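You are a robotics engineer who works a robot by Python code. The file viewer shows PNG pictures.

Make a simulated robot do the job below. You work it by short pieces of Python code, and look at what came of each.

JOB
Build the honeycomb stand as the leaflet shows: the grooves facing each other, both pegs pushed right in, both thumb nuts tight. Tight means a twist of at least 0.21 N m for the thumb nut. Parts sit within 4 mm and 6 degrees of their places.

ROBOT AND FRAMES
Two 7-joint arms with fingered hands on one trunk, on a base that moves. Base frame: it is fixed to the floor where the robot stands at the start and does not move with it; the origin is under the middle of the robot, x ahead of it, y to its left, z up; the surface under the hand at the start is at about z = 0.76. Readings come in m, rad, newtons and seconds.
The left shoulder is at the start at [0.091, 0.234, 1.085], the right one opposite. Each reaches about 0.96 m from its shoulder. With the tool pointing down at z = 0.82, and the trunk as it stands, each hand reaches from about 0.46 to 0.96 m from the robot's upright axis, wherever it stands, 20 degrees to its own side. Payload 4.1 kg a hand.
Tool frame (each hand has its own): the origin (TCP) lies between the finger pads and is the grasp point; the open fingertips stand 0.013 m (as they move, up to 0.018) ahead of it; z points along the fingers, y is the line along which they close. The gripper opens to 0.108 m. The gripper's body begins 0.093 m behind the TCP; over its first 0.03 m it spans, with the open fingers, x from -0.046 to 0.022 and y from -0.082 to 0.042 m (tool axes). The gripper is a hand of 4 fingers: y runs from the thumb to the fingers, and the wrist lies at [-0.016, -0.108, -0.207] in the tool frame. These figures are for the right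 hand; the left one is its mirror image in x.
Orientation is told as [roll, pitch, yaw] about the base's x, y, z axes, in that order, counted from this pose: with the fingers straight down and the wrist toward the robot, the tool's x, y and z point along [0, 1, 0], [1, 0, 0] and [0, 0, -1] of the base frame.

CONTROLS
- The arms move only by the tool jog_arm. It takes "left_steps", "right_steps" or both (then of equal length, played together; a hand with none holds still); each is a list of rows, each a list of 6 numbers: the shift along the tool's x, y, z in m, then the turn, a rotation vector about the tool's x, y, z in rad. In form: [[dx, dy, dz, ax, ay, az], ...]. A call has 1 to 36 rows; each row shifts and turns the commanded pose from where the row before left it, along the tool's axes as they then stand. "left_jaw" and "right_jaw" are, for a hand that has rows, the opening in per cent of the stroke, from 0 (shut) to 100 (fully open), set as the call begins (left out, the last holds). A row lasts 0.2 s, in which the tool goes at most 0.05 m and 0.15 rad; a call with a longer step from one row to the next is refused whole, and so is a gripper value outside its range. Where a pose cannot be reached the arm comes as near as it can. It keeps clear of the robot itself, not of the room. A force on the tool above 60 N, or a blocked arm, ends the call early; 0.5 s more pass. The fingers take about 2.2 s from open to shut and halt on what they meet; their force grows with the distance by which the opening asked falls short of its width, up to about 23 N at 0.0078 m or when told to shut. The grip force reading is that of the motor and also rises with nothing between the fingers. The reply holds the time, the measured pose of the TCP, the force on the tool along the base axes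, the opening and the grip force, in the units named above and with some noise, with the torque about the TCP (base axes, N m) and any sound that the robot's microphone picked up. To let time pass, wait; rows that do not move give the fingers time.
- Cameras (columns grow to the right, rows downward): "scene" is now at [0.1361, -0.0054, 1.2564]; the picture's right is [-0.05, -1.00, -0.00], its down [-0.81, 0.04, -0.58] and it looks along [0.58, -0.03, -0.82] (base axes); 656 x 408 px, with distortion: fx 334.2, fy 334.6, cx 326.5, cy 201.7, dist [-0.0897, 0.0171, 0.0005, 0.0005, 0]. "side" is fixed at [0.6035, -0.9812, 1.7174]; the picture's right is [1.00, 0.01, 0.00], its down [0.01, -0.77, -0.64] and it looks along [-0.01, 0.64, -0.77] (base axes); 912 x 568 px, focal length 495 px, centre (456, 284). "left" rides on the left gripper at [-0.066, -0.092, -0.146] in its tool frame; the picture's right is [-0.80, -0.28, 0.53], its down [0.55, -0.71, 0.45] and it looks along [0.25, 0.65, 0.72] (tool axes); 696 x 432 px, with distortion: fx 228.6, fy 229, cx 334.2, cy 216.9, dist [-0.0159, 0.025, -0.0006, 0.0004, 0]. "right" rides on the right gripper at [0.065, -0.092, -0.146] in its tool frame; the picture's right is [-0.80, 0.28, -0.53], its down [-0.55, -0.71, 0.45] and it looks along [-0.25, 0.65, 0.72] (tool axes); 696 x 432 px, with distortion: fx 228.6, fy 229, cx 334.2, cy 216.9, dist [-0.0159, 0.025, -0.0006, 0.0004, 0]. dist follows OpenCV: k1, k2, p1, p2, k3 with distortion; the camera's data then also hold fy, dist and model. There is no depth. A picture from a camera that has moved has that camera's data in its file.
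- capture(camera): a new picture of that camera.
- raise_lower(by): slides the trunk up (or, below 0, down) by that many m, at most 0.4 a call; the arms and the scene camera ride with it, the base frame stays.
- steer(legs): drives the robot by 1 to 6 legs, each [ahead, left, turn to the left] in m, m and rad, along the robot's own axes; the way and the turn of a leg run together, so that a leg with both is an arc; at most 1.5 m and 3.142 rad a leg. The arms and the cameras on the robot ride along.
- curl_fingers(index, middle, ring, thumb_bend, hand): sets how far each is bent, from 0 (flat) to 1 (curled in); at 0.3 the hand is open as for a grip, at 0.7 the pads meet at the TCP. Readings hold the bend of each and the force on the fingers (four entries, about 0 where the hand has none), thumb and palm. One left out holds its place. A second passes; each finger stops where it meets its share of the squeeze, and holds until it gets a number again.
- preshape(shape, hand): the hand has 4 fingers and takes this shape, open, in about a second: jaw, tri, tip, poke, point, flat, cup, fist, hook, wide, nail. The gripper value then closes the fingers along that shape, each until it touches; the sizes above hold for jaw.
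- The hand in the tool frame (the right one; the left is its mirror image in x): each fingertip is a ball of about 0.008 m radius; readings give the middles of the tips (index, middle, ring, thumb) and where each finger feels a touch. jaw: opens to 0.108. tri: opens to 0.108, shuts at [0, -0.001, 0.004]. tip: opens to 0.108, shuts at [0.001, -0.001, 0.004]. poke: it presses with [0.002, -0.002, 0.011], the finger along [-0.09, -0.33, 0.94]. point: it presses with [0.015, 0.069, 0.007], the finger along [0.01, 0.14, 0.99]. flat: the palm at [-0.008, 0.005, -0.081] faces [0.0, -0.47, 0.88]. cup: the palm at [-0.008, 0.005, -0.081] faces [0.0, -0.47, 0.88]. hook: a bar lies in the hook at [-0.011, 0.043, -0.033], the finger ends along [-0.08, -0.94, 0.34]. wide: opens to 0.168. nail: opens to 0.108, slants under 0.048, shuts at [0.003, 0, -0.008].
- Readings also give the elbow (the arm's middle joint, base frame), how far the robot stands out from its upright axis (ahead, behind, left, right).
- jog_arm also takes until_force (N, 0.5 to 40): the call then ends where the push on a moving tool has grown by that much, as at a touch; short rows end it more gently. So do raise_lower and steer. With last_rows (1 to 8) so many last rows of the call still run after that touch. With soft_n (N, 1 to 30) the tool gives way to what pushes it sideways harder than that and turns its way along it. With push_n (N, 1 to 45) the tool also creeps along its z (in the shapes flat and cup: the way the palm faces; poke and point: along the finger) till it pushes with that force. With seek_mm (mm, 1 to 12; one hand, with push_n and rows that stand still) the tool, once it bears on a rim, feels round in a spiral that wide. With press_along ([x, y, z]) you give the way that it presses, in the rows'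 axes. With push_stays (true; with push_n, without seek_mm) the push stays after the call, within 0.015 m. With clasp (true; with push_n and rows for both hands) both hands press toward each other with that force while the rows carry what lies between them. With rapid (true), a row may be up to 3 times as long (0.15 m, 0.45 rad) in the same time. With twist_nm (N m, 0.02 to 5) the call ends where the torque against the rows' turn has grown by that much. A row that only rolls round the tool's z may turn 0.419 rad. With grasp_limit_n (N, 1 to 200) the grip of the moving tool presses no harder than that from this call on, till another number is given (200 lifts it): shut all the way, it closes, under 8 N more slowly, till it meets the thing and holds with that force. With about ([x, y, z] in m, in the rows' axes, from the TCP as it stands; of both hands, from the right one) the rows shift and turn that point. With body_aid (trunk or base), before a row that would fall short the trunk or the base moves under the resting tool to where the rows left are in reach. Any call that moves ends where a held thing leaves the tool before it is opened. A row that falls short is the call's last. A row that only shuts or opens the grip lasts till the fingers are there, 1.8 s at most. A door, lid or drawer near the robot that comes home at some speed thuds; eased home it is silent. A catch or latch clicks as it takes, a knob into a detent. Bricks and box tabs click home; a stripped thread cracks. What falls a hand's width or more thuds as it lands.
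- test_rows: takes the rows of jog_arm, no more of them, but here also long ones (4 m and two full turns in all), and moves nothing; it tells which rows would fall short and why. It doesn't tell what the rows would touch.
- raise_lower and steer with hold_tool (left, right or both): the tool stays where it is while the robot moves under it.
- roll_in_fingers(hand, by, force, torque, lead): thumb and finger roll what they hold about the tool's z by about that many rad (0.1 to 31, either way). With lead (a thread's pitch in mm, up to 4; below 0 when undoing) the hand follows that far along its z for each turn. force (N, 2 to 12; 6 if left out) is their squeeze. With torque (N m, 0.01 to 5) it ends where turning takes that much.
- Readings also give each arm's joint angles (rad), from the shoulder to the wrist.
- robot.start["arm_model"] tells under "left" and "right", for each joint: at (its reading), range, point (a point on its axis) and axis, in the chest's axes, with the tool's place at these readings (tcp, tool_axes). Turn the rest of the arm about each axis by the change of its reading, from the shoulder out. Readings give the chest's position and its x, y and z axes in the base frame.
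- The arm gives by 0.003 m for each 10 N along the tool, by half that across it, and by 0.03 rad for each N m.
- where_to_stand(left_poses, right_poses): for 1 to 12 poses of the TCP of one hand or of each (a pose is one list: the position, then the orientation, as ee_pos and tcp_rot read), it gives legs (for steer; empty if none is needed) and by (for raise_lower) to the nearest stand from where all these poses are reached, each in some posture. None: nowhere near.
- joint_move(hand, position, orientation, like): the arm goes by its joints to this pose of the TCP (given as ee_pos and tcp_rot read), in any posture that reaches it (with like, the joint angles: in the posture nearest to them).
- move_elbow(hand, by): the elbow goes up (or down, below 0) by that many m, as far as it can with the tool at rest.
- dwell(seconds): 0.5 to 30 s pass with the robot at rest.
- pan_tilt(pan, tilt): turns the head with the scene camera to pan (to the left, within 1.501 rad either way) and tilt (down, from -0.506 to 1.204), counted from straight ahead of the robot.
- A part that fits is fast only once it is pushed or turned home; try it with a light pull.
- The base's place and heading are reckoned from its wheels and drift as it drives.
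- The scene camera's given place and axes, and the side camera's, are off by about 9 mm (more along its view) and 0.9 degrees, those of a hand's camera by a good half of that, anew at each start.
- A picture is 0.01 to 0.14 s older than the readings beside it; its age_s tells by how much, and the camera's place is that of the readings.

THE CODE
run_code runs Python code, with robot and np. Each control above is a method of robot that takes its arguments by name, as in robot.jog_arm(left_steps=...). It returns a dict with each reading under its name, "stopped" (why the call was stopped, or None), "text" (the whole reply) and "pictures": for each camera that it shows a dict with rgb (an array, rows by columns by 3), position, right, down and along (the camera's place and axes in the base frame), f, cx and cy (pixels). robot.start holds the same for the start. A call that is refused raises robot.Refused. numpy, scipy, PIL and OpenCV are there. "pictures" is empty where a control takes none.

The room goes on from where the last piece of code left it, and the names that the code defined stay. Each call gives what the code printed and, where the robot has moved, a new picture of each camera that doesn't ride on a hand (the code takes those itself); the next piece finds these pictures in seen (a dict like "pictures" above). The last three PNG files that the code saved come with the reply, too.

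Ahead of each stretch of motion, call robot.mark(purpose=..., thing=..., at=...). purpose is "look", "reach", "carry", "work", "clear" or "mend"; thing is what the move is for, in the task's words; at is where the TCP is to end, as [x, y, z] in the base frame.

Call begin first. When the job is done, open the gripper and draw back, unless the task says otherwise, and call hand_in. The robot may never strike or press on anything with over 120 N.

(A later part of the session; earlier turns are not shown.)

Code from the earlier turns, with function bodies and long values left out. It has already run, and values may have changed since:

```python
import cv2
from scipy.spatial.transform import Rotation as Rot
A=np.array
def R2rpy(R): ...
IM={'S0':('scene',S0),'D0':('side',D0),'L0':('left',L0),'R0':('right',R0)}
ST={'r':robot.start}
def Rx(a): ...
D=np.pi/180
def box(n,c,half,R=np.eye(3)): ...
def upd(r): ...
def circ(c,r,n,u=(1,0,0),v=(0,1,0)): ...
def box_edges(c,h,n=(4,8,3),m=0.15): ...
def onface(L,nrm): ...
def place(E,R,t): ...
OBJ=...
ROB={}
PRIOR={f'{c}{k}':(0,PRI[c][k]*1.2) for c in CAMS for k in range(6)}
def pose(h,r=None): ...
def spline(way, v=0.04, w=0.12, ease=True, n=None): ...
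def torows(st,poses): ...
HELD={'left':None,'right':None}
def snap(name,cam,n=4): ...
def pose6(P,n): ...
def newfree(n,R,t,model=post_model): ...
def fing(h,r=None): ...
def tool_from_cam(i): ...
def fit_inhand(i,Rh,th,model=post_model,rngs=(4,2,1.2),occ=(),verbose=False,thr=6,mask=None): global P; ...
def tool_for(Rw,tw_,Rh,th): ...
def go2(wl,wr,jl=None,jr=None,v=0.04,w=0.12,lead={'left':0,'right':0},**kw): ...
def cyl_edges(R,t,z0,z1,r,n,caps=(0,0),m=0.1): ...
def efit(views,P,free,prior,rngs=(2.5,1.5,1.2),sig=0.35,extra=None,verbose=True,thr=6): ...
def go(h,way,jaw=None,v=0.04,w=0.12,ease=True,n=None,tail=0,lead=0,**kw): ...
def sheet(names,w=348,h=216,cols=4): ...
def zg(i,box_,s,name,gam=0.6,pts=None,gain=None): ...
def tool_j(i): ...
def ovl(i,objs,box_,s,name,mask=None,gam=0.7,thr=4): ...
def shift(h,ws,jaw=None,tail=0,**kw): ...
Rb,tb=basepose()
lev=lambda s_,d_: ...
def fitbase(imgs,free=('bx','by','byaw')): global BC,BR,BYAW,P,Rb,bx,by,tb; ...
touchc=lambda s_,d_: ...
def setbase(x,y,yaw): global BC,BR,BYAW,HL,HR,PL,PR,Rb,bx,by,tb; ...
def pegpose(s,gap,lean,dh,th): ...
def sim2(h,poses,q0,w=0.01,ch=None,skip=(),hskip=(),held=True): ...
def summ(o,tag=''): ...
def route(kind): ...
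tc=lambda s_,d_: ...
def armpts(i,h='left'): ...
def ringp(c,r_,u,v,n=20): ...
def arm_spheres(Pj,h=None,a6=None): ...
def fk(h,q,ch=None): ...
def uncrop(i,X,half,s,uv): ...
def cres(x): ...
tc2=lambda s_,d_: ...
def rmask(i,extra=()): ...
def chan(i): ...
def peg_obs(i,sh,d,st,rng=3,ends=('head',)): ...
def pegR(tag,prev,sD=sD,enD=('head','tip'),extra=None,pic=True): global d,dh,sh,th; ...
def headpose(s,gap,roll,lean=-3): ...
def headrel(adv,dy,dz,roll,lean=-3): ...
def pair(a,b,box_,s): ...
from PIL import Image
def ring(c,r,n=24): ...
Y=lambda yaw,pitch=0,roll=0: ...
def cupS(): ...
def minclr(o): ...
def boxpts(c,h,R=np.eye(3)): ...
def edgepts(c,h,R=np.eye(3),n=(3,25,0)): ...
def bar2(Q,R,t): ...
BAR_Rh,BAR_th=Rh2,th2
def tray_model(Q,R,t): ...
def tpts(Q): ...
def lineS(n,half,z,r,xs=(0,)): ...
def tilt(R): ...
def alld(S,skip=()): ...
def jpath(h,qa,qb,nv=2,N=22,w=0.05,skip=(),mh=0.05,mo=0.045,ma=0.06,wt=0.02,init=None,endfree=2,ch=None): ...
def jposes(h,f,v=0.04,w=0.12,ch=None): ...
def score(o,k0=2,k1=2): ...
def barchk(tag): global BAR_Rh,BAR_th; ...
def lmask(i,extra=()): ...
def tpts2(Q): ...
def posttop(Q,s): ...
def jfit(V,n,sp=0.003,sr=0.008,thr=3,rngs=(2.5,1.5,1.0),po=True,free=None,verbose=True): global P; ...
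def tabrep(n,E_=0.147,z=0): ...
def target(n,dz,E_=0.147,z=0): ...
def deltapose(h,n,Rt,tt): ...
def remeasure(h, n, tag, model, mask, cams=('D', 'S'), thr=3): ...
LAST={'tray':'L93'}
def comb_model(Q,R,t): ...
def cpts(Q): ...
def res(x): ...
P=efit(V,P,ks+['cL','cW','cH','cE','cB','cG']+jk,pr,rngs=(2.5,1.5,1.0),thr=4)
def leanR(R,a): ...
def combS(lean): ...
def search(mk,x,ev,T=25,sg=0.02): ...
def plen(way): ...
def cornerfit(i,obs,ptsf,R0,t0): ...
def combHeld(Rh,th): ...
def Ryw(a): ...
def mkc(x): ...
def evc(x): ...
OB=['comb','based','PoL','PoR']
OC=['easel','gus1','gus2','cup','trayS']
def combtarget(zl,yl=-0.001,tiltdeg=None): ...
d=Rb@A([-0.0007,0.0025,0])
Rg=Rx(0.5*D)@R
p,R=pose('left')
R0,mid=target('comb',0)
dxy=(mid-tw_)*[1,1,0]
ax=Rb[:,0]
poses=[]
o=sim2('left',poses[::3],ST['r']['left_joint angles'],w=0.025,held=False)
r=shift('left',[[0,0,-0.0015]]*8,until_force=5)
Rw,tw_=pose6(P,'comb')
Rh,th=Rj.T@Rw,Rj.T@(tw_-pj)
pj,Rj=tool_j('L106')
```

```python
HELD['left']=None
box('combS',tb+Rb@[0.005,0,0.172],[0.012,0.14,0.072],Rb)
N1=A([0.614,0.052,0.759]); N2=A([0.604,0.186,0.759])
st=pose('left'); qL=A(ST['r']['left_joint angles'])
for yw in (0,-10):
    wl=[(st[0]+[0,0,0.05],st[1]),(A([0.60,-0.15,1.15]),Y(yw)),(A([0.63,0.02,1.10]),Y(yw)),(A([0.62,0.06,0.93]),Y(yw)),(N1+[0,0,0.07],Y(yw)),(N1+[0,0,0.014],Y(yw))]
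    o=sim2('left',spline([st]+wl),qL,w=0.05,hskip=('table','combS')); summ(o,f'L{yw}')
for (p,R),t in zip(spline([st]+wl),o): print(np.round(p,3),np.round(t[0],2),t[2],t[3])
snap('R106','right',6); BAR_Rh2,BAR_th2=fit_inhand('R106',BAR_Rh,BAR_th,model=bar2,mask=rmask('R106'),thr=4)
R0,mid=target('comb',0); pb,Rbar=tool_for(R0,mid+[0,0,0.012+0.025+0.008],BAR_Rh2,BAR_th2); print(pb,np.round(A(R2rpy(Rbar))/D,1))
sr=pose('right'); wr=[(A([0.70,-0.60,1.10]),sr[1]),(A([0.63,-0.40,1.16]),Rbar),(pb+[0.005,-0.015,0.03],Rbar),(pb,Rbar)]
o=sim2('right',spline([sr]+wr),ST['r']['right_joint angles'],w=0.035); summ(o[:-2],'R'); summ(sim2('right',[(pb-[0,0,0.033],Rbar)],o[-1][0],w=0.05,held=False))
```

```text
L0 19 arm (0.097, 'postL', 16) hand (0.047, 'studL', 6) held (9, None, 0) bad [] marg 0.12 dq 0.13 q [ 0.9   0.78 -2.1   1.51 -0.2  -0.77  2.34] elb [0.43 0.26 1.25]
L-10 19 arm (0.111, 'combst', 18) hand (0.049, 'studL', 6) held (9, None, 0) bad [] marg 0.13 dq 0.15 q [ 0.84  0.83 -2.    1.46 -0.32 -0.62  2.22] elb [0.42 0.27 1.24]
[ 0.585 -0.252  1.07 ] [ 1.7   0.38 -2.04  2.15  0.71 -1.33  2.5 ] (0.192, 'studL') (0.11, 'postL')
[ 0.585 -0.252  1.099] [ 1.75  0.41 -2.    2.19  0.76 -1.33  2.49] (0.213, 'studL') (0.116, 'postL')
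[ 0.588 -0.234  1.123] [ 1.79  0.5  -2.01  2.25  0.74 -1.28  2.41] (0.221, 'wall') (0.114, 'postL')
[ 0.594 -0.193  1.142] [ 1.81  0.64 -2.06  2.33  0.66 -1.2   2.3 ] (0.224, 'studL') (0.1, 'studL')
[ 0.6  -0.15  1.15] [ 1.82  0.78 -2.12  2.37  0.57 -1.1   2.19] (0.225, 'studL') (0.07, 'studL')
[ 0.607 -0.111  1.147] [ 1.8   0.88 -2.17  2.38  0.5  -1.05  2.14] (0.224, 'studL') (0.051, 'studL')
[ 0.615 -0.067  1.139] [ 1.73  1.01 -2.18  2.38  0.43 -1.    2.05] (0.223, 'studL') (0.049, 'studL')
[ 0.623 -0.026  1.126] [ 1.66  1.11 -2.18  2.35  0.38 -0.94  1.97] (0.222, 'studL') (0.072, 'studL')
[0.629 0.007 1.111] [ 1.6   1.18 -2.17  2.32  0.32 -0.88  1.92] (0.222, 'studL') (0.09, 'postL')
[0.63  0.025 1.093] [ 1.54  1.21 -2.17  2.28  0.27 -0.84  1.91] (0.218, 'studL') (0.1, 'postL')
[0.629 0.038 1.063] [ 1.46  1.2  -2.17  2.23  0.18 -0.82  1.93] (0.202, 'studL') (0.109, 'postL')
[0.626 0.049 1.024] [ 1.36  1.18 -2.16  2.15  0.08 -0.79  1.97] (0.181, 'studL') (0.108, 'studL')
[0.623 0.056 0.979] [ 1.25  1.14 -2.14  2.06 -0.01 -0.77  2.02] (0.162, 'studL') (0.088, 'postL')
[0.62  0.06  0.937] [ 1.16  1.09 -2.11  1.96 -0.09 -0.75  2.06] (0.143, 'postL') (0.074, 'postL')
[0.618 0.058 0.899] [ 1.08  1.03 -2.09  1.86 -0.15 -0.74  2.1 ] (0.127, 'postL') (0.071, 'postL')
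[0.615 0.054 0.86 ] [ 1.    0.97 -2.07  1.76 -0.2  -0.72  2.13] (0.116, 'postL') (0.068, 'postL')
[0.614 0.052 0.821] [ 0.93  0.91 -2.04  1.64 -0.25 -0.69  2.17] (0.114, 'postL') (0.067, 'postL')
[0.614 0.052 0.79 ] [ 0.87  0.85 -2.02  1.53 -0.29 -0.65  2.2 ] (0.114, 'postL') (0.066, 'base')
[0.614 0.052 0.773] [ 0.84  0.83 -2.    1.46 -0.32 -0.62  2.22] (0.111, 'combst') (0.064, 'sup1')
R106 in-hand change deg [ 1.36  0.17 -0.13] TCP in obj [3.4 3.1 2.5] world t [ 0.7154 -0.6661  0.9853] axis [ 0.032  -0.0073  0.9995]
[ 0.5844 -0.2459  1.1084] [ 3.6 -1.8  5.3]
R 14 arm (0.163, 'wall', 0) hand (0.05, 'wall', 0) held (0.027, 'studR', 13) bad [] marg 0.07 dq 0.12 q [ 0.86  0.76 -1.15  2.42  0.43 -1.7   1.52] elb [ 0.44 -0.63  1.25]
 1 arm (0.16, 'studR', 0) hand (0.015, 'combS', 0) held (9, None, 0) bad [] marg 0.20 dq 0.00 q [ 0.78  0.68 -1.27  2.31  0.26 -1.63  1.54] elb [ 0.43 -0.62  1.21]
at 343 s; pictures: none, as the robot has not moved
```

```python
st=pose('left')
robot.mark(purpose='clear',thing='comb frame',at=[float(x) for x in st[0]+[0,0,0.05]])
r=upd(robot.jog_arm(left_steps=torows(st,[(st[0]+[0,0,z],st[1]) for z in (-0.0012,-0.0012,-0.0012,-0.0012,0.008,0.028,0.05)]),left_jaw=42)); print(r['stopped'],r.get('sound',''),r['left_force']); fing('left')
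snap('L107','left',4)
wl=[(A([0.60,-0.15,1.155]),Y(-3)),(A([0.63,0.025,1.11]),Y(-5)),(A([0.622,0.062,0.95]),Y(-5)),(N1+[0,0.002,0.075],Y(-5))]
ol=sim2('left',spline([pose('left')]+wl),ST['r']['left_joint angles'],w=0.045,hskip=('table','combS')); summ(ol)
wr=[(A([0.705,-0.62,1.09]),sr[1]),(A([0.65,-0.42,1.15]),Rbar),(pb+[0.008,-0.025,0.025],Rbar),(pb,Rbar)]
orr=sim2('right',spline([pose('right')]+wr),ST['r']['right_joint angles'],w=0.035); summ(orr[:-2])
if minclr(ol)>0.03 and minclr(orr[:-2])>0.015:
    robot.mark(purpose='carry',thing='top bar',at=[float(x) for x in pb-[0,0,0.033]])
    r=go2(wl,wr,v=0.035,lead={'left':0,'right':4})
    for c,n in (('R','right'),('L','left'),('D','side'),('S','scene')): snap(c+'108',n,6)
    Image.fromarray(sheet(['L107','R108','L108'],w=696,h=432,cols=2)).save('a.png')
```

```text
None  [-0.4, -1.4, -0.8]
   tips [[-0.0082, 0.0301, 0.004], [0.0089, 0.0305, 0.0034], [0.0282, 0.031, 0.0015], [0.0022, -0.0311, 0.0024]] 
   touch None ff [0.0, 0.0, 0.1, 0.0, 0.0, 0.0] w 0.0466 g 0.1 F [-0.4, -1.4, -0.8] T [-0.02, -0.02, -0.01]
 17 arm (0.108, 'postL', 16) hand (0.055, 'studL', 5) held (9, None, 0) bad [] marg 0.12 dq 0.12 q [ 0.97  0.91 -2.08  1.69 -0.19 -0.77  2.22] elb [0.43 0.29 1.29]
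 14 arm (0.163, 'wall', 0) hand (0.05, 'wall', 0) held (0.021, 'studR', 13) bad [] marg 0.10 dq 0.11 q [ 0.84  0.78 -1.15  2.41  0.42 -1.66  1.5 ] elb [ 0.44 -0.64  1.25]
stopped None 
  go2 left 22 err [ 1.7 -2.8 -0.2] [ 0.2  0.2 -0.3] F [-0.6, 1.0, 0.3] w 0.0466 q [0.958, 0.913, -2.056, 1.714, -0.171, -0.789, 2.178] elb [0.428, 0.2923, 1.2923]
  go2 right 22 err [-1.1  0.5 -0.2] [-0.3 -0.   0.3] F [0.1, -0.2, -1.1] w 0.0322 q [0.85, 0.703, -1.25, 2.382, 0.337, -1.688, 1.564] elb [0.4435, -0.6138, 1.2368]
at 351 s; pictures: scene, side, a.png
```

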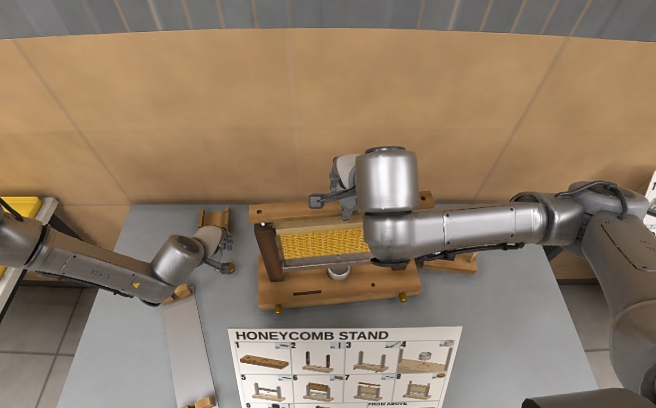

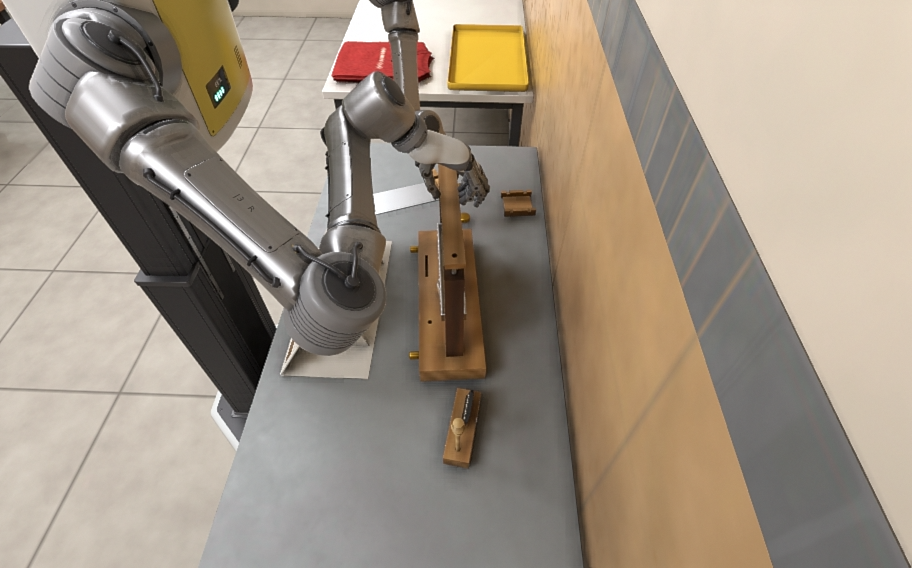

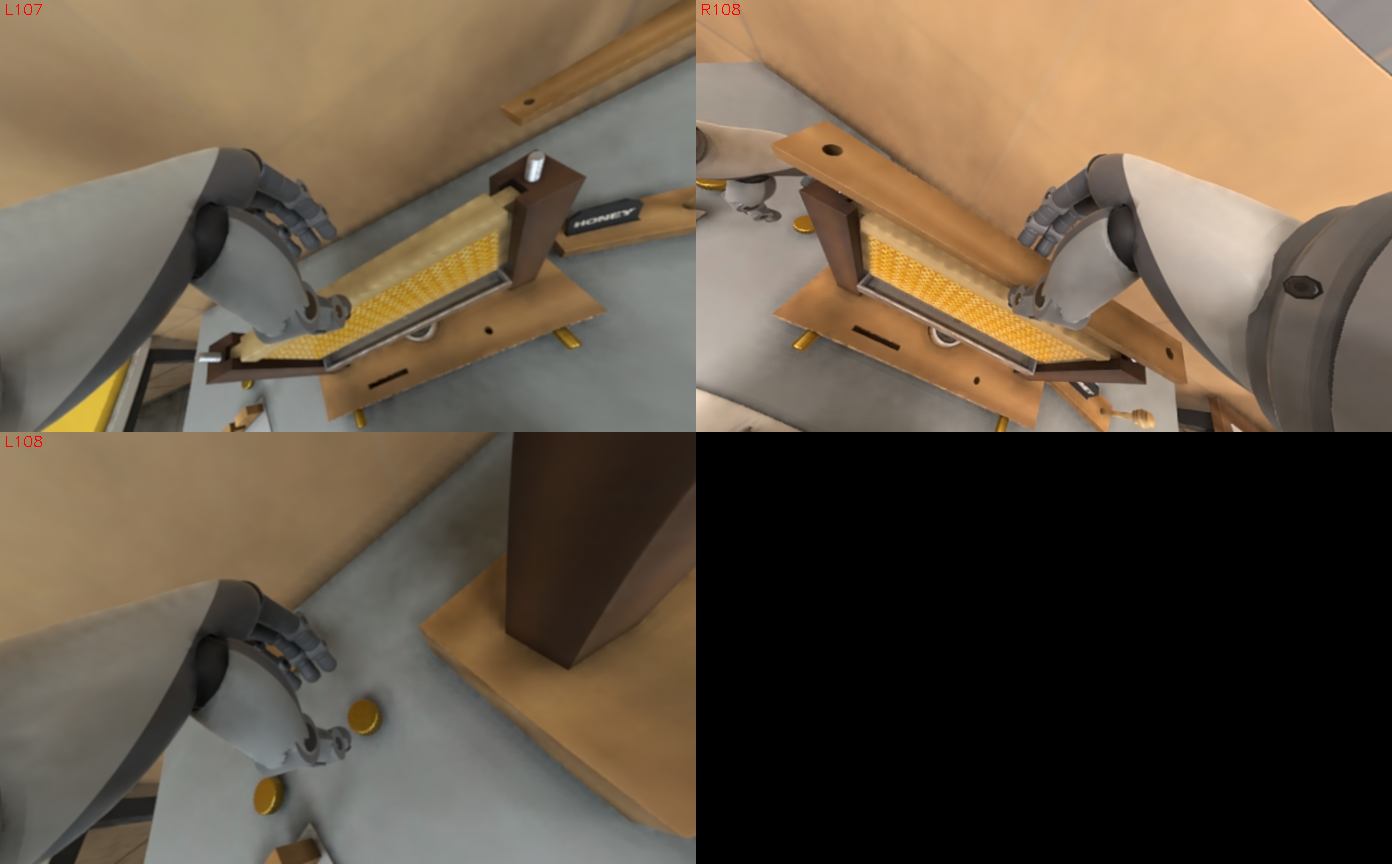

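```python
P.update(sr=0.0035,sh=0.025); PRIOR.update(sr=(0.0035,0.002),sh=(0.025,0.005))
def studs(Q):
    E=[]
    for s in 'LR':
        t,R=posttop(Q,s); E.append(cyl_edges(R,t,0,Q['sh'],Q['sr'],8,caps=(10,10),m=0.15))
    return np.concatenate(E),[]
OBJ['studs']=studs
OC=['easel','gus1','gus2','cup','trayS','combS']
for k in range(6): P[f'jL107_{k}']=P[f'jL106_{k}']
OBs=['studs','based','PoL','PoR']
jk=[f'jL107_{k}' for k in range(6)]
jfit({'L107':(OBs[1:],OC,lmask('L107'))},None)
rb=ROB.pop('L107'); pr=dict(PRIOR); pr.update({k:(0,0.003 if int(k[-1])<3 else 0.008) for k in jk})
P=efit({'L107':(OBs,OC,lmask('L107'))},P,['sr','sh'],pr,rngs=(3,2,1.2),thr=4); ROB['L107']=rb
print([posttop(P,s)[0] for s in 'LR'],np.linalg.norm(posttop(P,'L')[0]-posttop(P,'R')[0]))
ovl('L107',OBs,(480,135,600,225),8,'a.png',mask=lmask('L107')); ovl('L107',OBs,(185,320,275,400),9,'b.png',mask=lmask('L107'))
a,b=[np.array(Image.open(f)) for f in('a.png','b.png')]; Image.fromarray(np.hstack([b[:,:640],a])).save('a.png')
```

```text
{'L107': (344, 0.12)}
PoLdx=0.0006(0.2) PoLdy=0.0000(0.3) PoLda=-0.0039(2.0) PoLdb=-0.0010(2.4) PoLdc=0.0011(2.9) PoRdx=0.0009(0.2) PoRdy=0.0002(0.2) PoRda=0.0033(1.6) PoRdb=-0.0000(2.5) PoRdc=0.0050(2.6)
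{'L107': [-0.6, -1.4, 0.3, -0.7, -4.0, -3.6]}
{'L107': (400, 0.14)}
sr=0.0039(0.0) sh=0.0230(0.2)
[array([ 0.5699, -0.0893,  1.061 ]), array([ 0.592 , -0.4102,  1.061 ])] 0.32168023517802263
at 351 s; pictures: b.png, a.png
```

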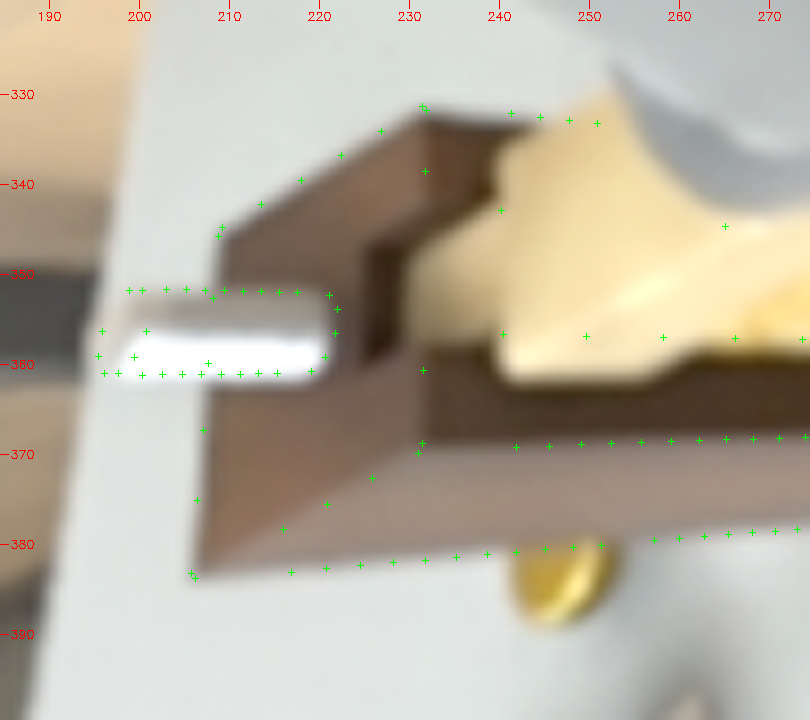

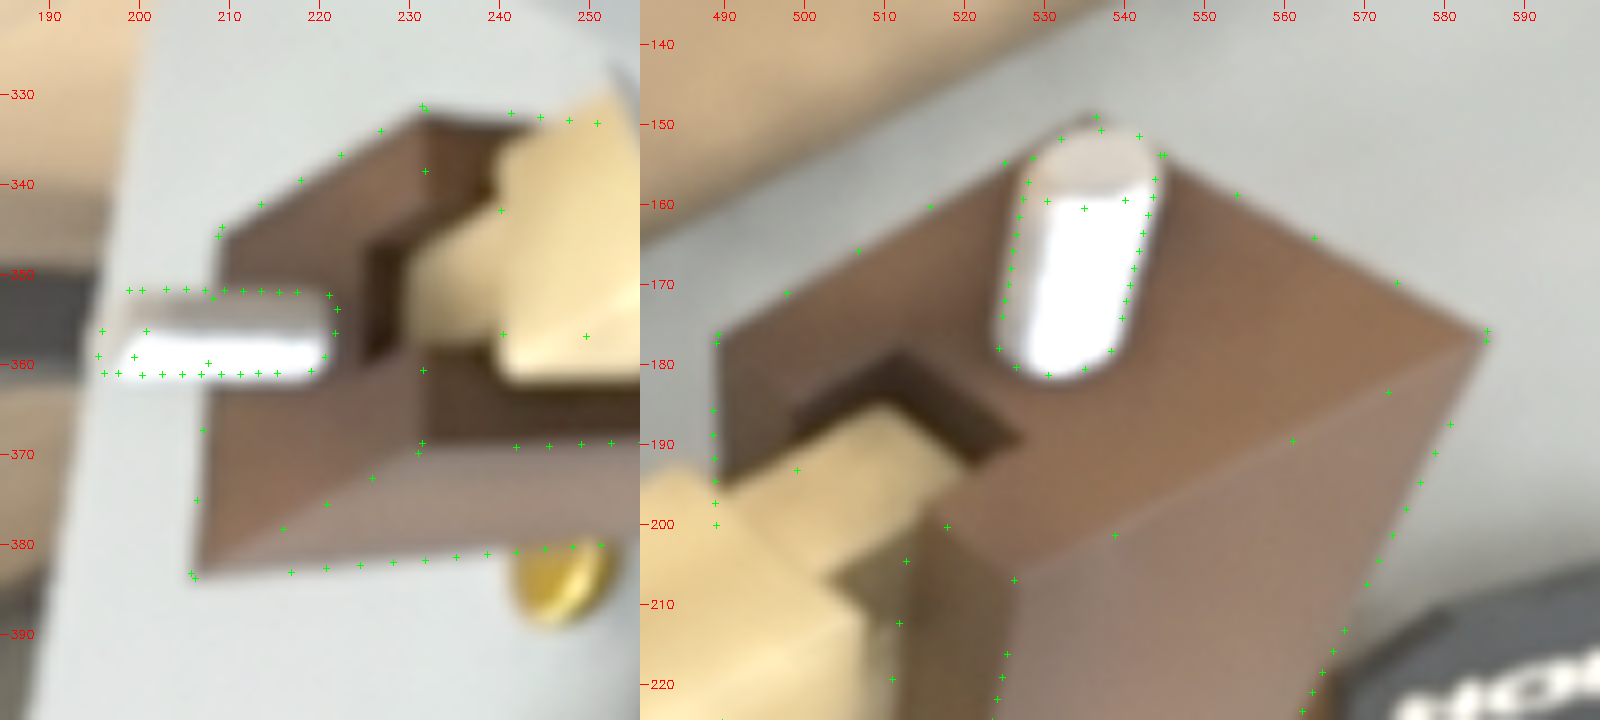

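```python
P.update(ar=0.0046,ay2=0.16); PRIOR.update(ar=(0.0046,0.002),ay2=(0.16,0.002))
def bar3(Q,R,t):
    E=[box_edges([0,0,-0.006],[0.018,0.18,0.006],(4,30,0),0.15),onface([circ([0,s*Q['ay2'],0],Q['ar'],14) for s in(-1,1)],[0,0,1])]
    return place(np.concatenate(E),R,t),[(t-R@[0,0,0.006],A([0.018,0.18,0.006]),R)]
pc_,Rc_=tool_from_cam('R108'); ks=newfree('bar2',Rc_@BAR_Rh2,pc_+Rc_@BAR_th2,bar3)
rb=ROB.pop('R108'); P=efit({'R108':(['bar2'],[],rmask('R108'))},P,ks+['ar','ay2'],PRIOR,rngs=(3,2,1.2),thr=4); ROB['R108']=rb
OB=['bar2','studs','based','PoL','PoR']
for c in 'DS':
    for k in range(6): P[f'j{c}108_{k}']=P[f'j{c}104_{k}']
def barrep():
    R,t=pose6(P,'bar2'); out={}
    for s,sg in (('L',1),('R',-1)):
        top,Rp=posttop(P,s); out[s]=Rb.T@(t+R@[0,sg*0.16,-0.012]-(top+Rp@[0,0,P['sh']]))
    print('  hole-stud (mm) L',np.round(out['L']*1e3,2),'R',np.round(out['R']*1e3,2),'rot',np.round(Rot.from_matrix(Rb.T@R).as_rotvec()/D,2)); return out
jfit({'R108':(OB,OC,rmask('R108'))},'bar2'); barrep()
jfit({'R108':(OB,OC,rmask('R108')),'D108':(OB,OC),'S108':(OB,OC)},'bar2'); barrep(); LAST['bar2']='R108'
ovl('R108',OB,(60,100,520,432),3,'a.png',mask=rmask('R108')); ovl('D108',OB,(425,215,485,300),10,'b.png'); ovl('S108',OB,(235,180,450,270),6,'c.png')
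```

```text
{'R108': (104, 0.2)}
bar2_x=0.5798(0.1) bar2_y=-0.2481(0.4) bar2_z=1.1062(0.1) bar2_a=0.0106(2.3) bar2_b=-0.0144(6.3) bar2_c=0.0008(1.5) ar=0.0049(0.1) ay2=0.1603(0.1)
{'R108': (428, 0.12)}
bar2_x=0.5806(0.8) bar2_y=-0.2490(0.8) bar2_z=1.1064(0.3) bar2_a=0.0106(2.8) bar2_b=-0.0169(6.7) bar2_c=0.0017(1.5) PoLdx=0.0008(0.2) PoLdy=-0.0002(0.3) PoLda=-0.0029(1.8) PoLdb=0.0012(2.5) PoLdc=-0.0040(3.0) PoRdx=0.0011(0.2) PoRdy=-0.0001(0.3) PoRda=0.0045(2.1) PoRdb=0.0004(2.5) PoRdc=0.0027(3.0)
{'R108': [0.9, 0.4, 0.4, 2.7, 1.6, -0.1]}
  hole-stud (mm) L [-2.02  0.41 11.72] R [0.73 2.38 9.23] rot [ 0.45 -1.06  0.51]
{'R108': (429, 0.14), 'D108': (404, 0.15), 'S108': (379, 0.15)}
bar2_x=0.5808(0.5) bar2_y=-0.2489(0.4) bar2_z=1.1059(0.2) bar2_a=0.0106(1.3) bar2_b=-0.0124(6.0) bar2_c=0.0015(1.1) PoLdx=0.0007(0.2) PoLdy=-0.0000(0.2) PoLda=-0.0020(1.3) PoLdb=0.0020(1.7) PoLdc=-0.0045(2.8) PoRdx=0.0006(0.2) PoRdy=-0.0000(0.2) PoRda=0.0003(1.6) PoRdb=0.0013(1.6) PoRdc=0.0010(2.9)
{'R108': [0.3, -0.0, 1.0, 0.6, 1.8, -0.3], 'D108': [2.9, 1.5, -0.5, 1.4, -2.3, 0.8], 'S108': [0.0, -1.2, 0.6, -0.7, 0.0, -0.6]}
  hole-stud (mm) L [-1.95  0.63 11.26] R [1.09 1.27 8.66] rot [ 0.47 -0.8   0.5 ]
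at 351 s; pictures: a.png, b.png, c.png
```

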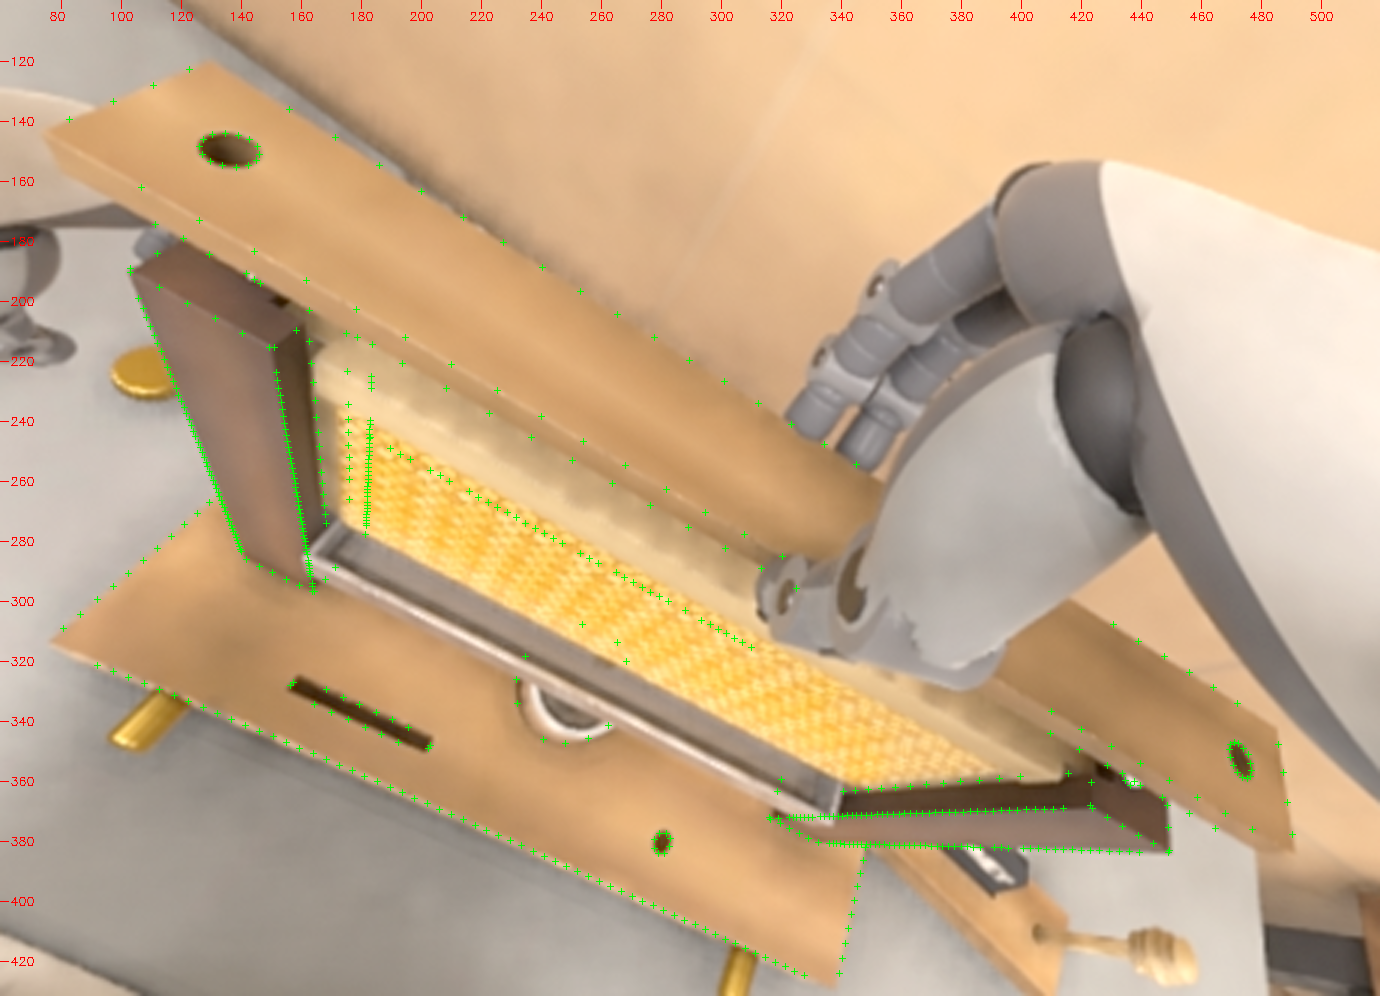

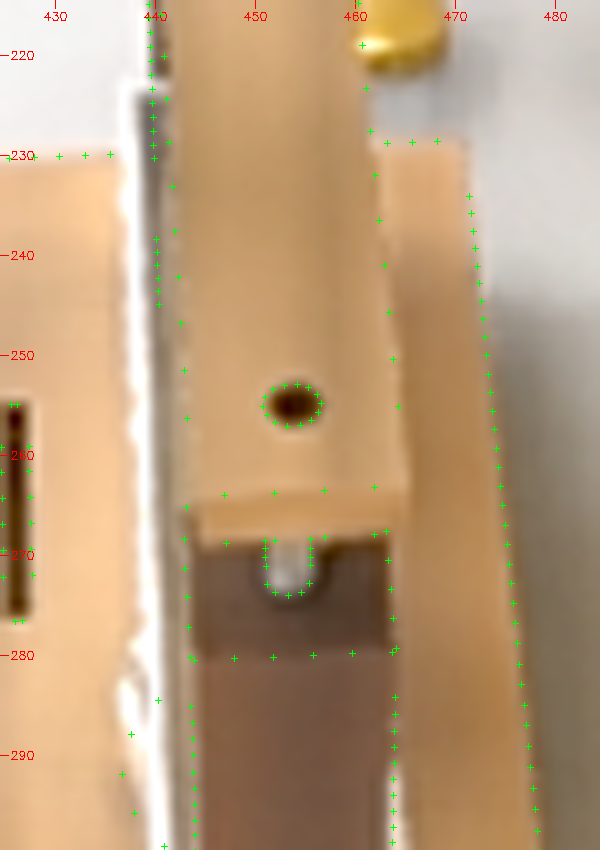

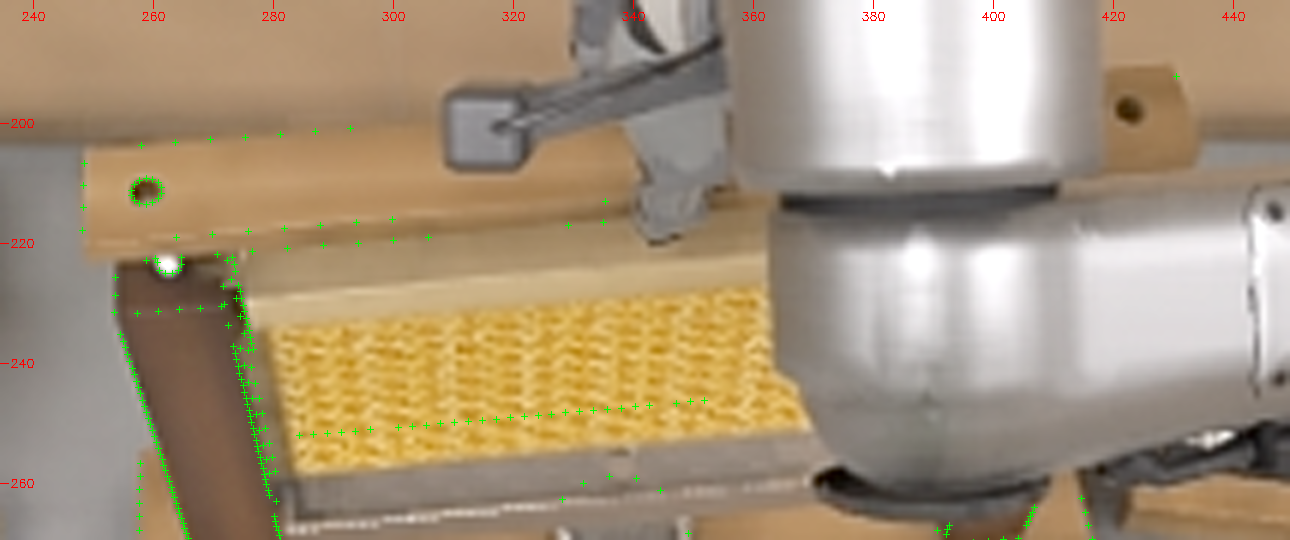

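```python
def bartarget(dz):
    a=[posttop(P,s) for s in 'LR']; tl,tr=[t+R@[0,0,P['sh']] for t,R in a]; y=tl-tr; y[2]=0; y/=np.linalg.norm(y)
    return np.c_[np.cross(y,[0,0,1]),y,[0,0,1]],(tl+tr)/2+[0,0,0.012+dz]
def remeasure(h,n,tag,model,mask,cams=('D','S'),thr=3,extra=('studs',)):
    i0=LAST[n]; R,t=pose6(P,n); pj,Rj=tool_j(i0); Rh,th=Rj.T@R,Rj.T@(t-pj)
    i=h[0].upper()+tag; snap(i,h,6)
    for k in range(6): P[f'j{i}_{k}']=P[f'j{i0}_{k}']
    pj,Rj=tool_j(i); newfree(n,Rj@Rh,pj+Rj@th,model); OB=[n,'based','PoL','PoR']+list(extra); V={i:(OB,OC,mask(i))}
    for c in cams:
        j=c+tag; snap(j,'side' if c=='D' else 'scene',6); V[j]=(OB,OC)
        for k in range(6): P[f'j{j}_{k}']=P.get(f'j{c}{i0[1:]}_{k}',0.)
    jfit(V,n,thr=thr); LAST[n]=i
    R,t=pose6(P,n); pj,Rj=tool_j(i); print('  in-hand change deg',np.round(Rot.from_matrix(Rj.T@R@Rh.T).as_rotvec()/D,2),'mm',np.round((Rj.T@(t-pj)-th)*1e3,1))
pg,Rg=deltapose('right','bar2',*bartarget(0.0025))
r=go('right',[(pg,Rg)],v=0.004,tail=1)
remeasure('right','bar2','109',bar3,rmask); barrep()
ovl('D109',OB,(425,235,485,300),12,'b.png')
```

```text
go right 5 rows; stopped None err [ 0.1 -0.3  1.5] [ 0.1 -0.3 -0.1] F [0.8, -0.3, -1.4] w 0.0325 q [0.843, 0.698, -1.255, 2.368, 0.333, -1.688, 1.562] elb [0.4433, -0.6155, 1.232]  clr (0.172, 'studR')
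{'R109': (422, 0.13), 'D109': (390, 0.14), 'S109': (374, 0.14)}
bar2_x=0.5815(0.5) bar2_y=-0.2505(0.4) bar2_z=1.0990(0.2) bar2_a=0.0024(1.4) bar2_b=0.0039(6.0) bar2_c=-0.0008(1.1) PoLdx=0.0006(0.2) PoLdy=-0.0001(0.2) PoLda=-0.0016(1.3) PoLdb=0.0021(1.6) PoLdc=-0.0038(2.8) PoRdx=0.0006(0.2) PoRdy=0.0002(0.2) PoRda=-0.0007(1.8) PoRdb=-0.0003(1.7) PoRdc=0.0021(2.9)
{'R109': [-0.1, -0.1, 1.5, 1.8, 1.2, 1.1], 'D109': [2.7, 1.4, -0.4, 1.3, -2.2, 0.6], 'S109': [0.2, -1.4, 0.9, -0.9, -0.3, -0.9]}
  in-hand change deg [0.26 0.06 0.05] mm [ 0.1  0.  -0.1]
  hole-stud (mm) L [ 0.04 -0.97  3.22] R [ 0.44 -0.94  2.95] rot [ 0.05 -0.03 -0.04]
at 352 s; pictures: scene, side, b.png
```

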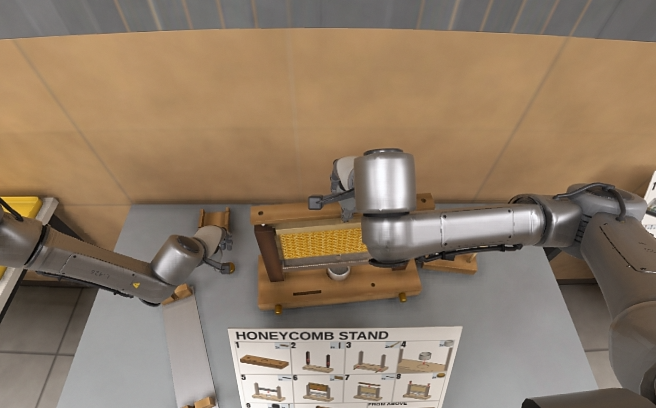

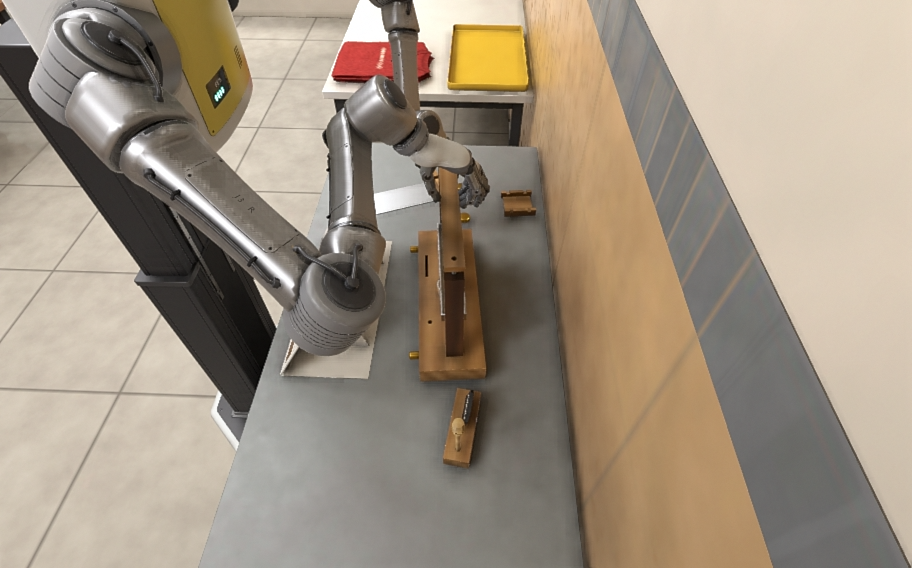

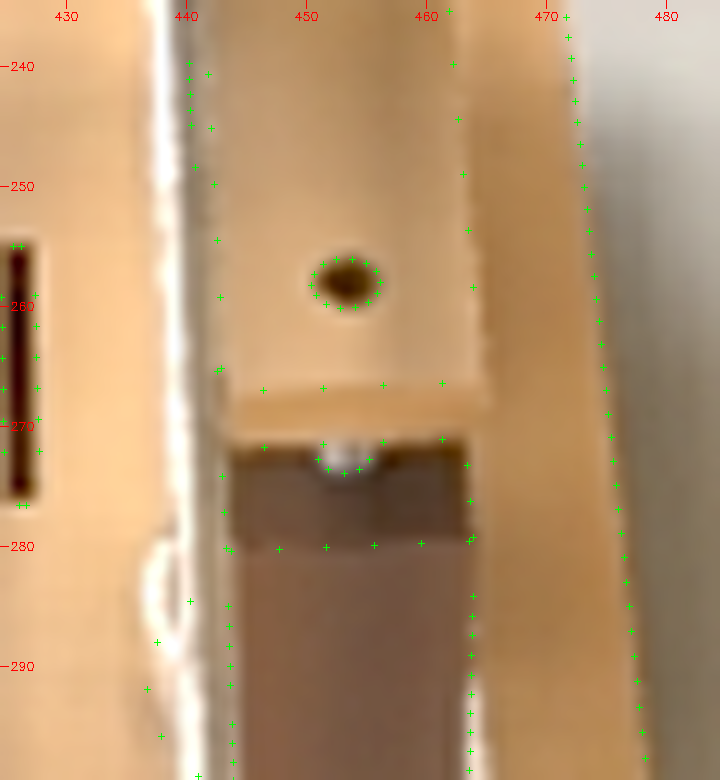

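```python
r=shift('right',[Rb@A([-0.0002,0.0008,-0.001])]+[[0,0,-0.002]]*4,until_force=2); fing('right')
remeasure('right','bar2','110',bar3,rmask); barrep()
ovl('R110',OB,(60,100,520,432),3,'a.png',mask=rmask('R110'))
```

```text
shift right moved [ 0.   1.6 -9.9] stopped None F [-0.5, -0.2, -1.9] T [0.0, -0.01, -0.01] w 0.0321 
   tips [[0.0088, 0.0205, 0.0039], [-0.0081, 0.0208, 0.0043], [-0.0277, 0.0206, -0.0001], [-0.0024, -0.0269, 0.0029]] 
   touch [[0.0095, 0.0161, 0.0047], [-0.0088, 0.0146, 0.0038], [-0.0281, 0.0153, 0.0012], [-0.0021, -0.0208, 0.0032]] ff [4.5, 1.8, 1.8, 0.0, 8.1, 0.1] w 0.0321 g 9.8 F [-0.5, -0.2, -1.9] T [0.0, -0.01, -0.01]
{'R110': (422, 0.12), 'D110': (382, 0.14), 'S110': (361, 0.16)}
bar2_x=0.5813(0.4) bar2_y=-0.2494(0.4) bar2_z=1.0896(0.2) bar2_a=0.0029(1.4) bar2_b=-0.0075(6.0) bar2_c=0.0023(1.1) PoLdx=0.0008(0.2) PoLdy=0.0000(0.2) PoLda=-0.0018(1.3) PoLdb=0.0022(1.7) PoLdc=-0.0052(2.8) PoRdx=0.0007(0.2) PoRdy=0.0003(0.3) PoRda=0.0005(1.9) PoRdb=0.0003(1.7) PoRdc=0.0010(2.9)
{'R110': [0.2, -1.0, 0.8, 2.2, -0.6, 1.2], 'D110': [2.9, 1.0, -0.6, 1.0, -2.3, 0.5], 'S110': [-0.2, -0.2, 0.2, 0.7, 0.5, -0.1]}
  in-hand change deg [-0.47  0.05 -0.09] mm [-0.2 -0.2  0.1]
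  hole-stud (mm) L [-0.26 -0.03 -6.24] R [ 0.35  0.38 -6.45] rot [ 0.04 -0.49  0.  ]
at 354 s; pictures: scene, side, a.png
```

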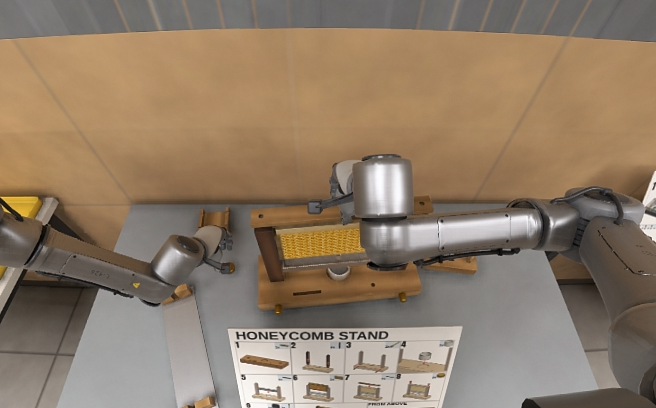

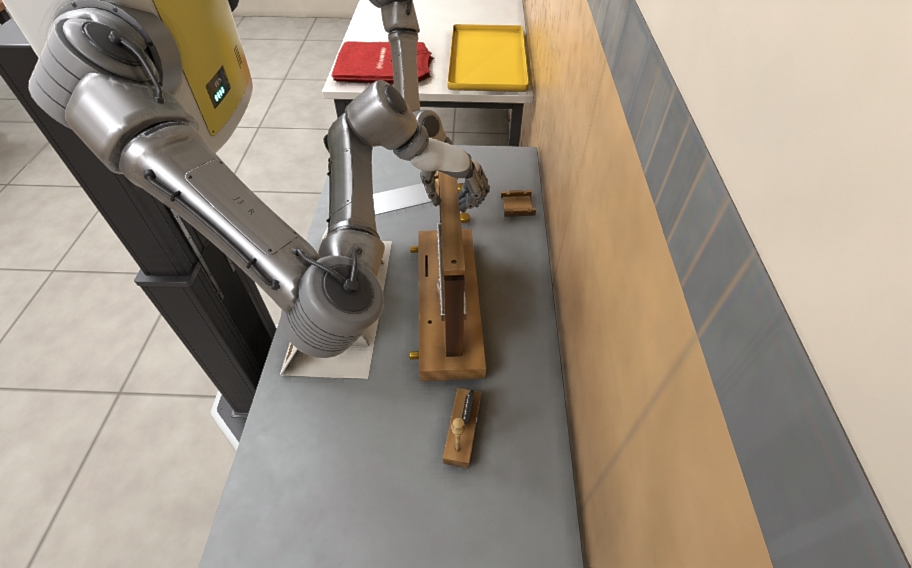

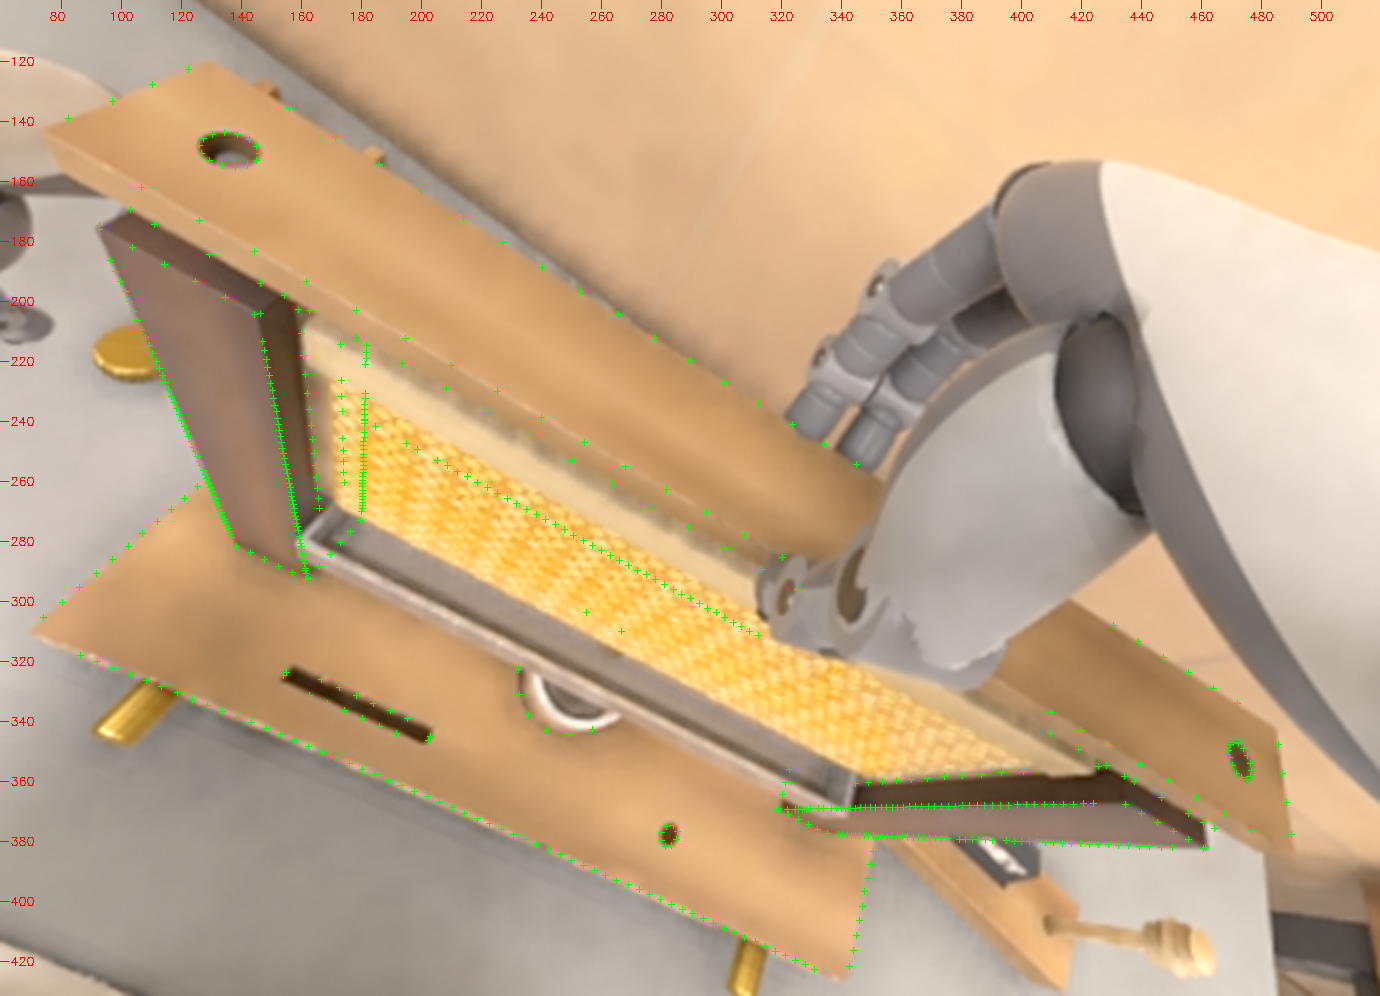

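```python
r=shift('right',[[0,0,-0.004]]*3+[[0,0,-0.002]]*5,until_force=3); fing('right')
remeasure('right','bar2','111',bar3,rmask); barrep(); print(pose6(P,'bar2')[1])
ovl('R111',OB,(60,100,520,432),3,'a.png',mask=rmask('R111'))
zg('L108',(230,255,400,400),8,'b.png',gam=0.8)
```

```text
shift right moved [ -0.4  -1.  -16.6] stopped stopped in row 7 (right hand): the force on the tool changed by as much as was asked; the commanded pose now lies on the row's line, as far along as the tool got F [0.7, -0.5, 0.2] T [0.04, 0.01, 0.0] w 0.0326 
   tips [[0.0088, 0.0205, 0.0039], [-0.0081, 0.0208, 0.0043], [-0.0277, 0.0206, -0.0001], [-0.0024, -0.0269, 0.0029]] 
   touch [[0.0087, 0.0162, 0.0035], [-0.0093, 0.0144, 0.0042], [-0.0272, 0.0145, 0.0008], [-0.0015, -0.0208, 0.003]] ff [4.5, 1.8, 2.0, 0.1, 8.7, 0.1] w 0.0326 g 10.1 F [0.7, -0.5, 0.2] T [0.04, 0.01, 0.0]
{'R111': (450, 0.13), 'D111': (391, 0.15), 'S111': (372, 0.15)}
bar2_x=0.5819(0.4) bar2_y=-0.2495(0.3) bar2_z=1.0735(0.2) bar2_a=-0.0066(1.4) bar2_b=0.0323(6.2) bar2_c=-0.0025(1.1) PoLdx=0.0007(0.2) PoLdy=0.0000(0.2) PoLda=-0.0028(1.1) PoLdb=0.0015(1.6) PoLdc=-0.0029(2.7) PoRdx=0.0007(0.2) PoRdy=0.0001(0.3) PoRda=0.0029(1.5) PoRdb=0.0004(1.6) PoRdc=-0.0001(2.8)
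{'R111': [-0.1, 0.9, 1.4, 3.3, 0.4, 1.1], 'D111': [3.1, 0.8, -0.2, 0.7, -2.5, 0.5], 'S111': [-1.8, -1.6, 0.0, -0.8, 2.1, -0.8]}
  in-hand change deg [ 1.95 -0.19  0.25] mm [0.3 0.4 0. ]
  hole-stud (mm) L [  0.44  -0.48 -22.89] R [  0.1    1.   -21.98] rot [-0.16  1.47 -0.12]
[ 0.5819 -0.2495  1.0735]
at 356 s; pictures: scene, side, a.png, b.png
```

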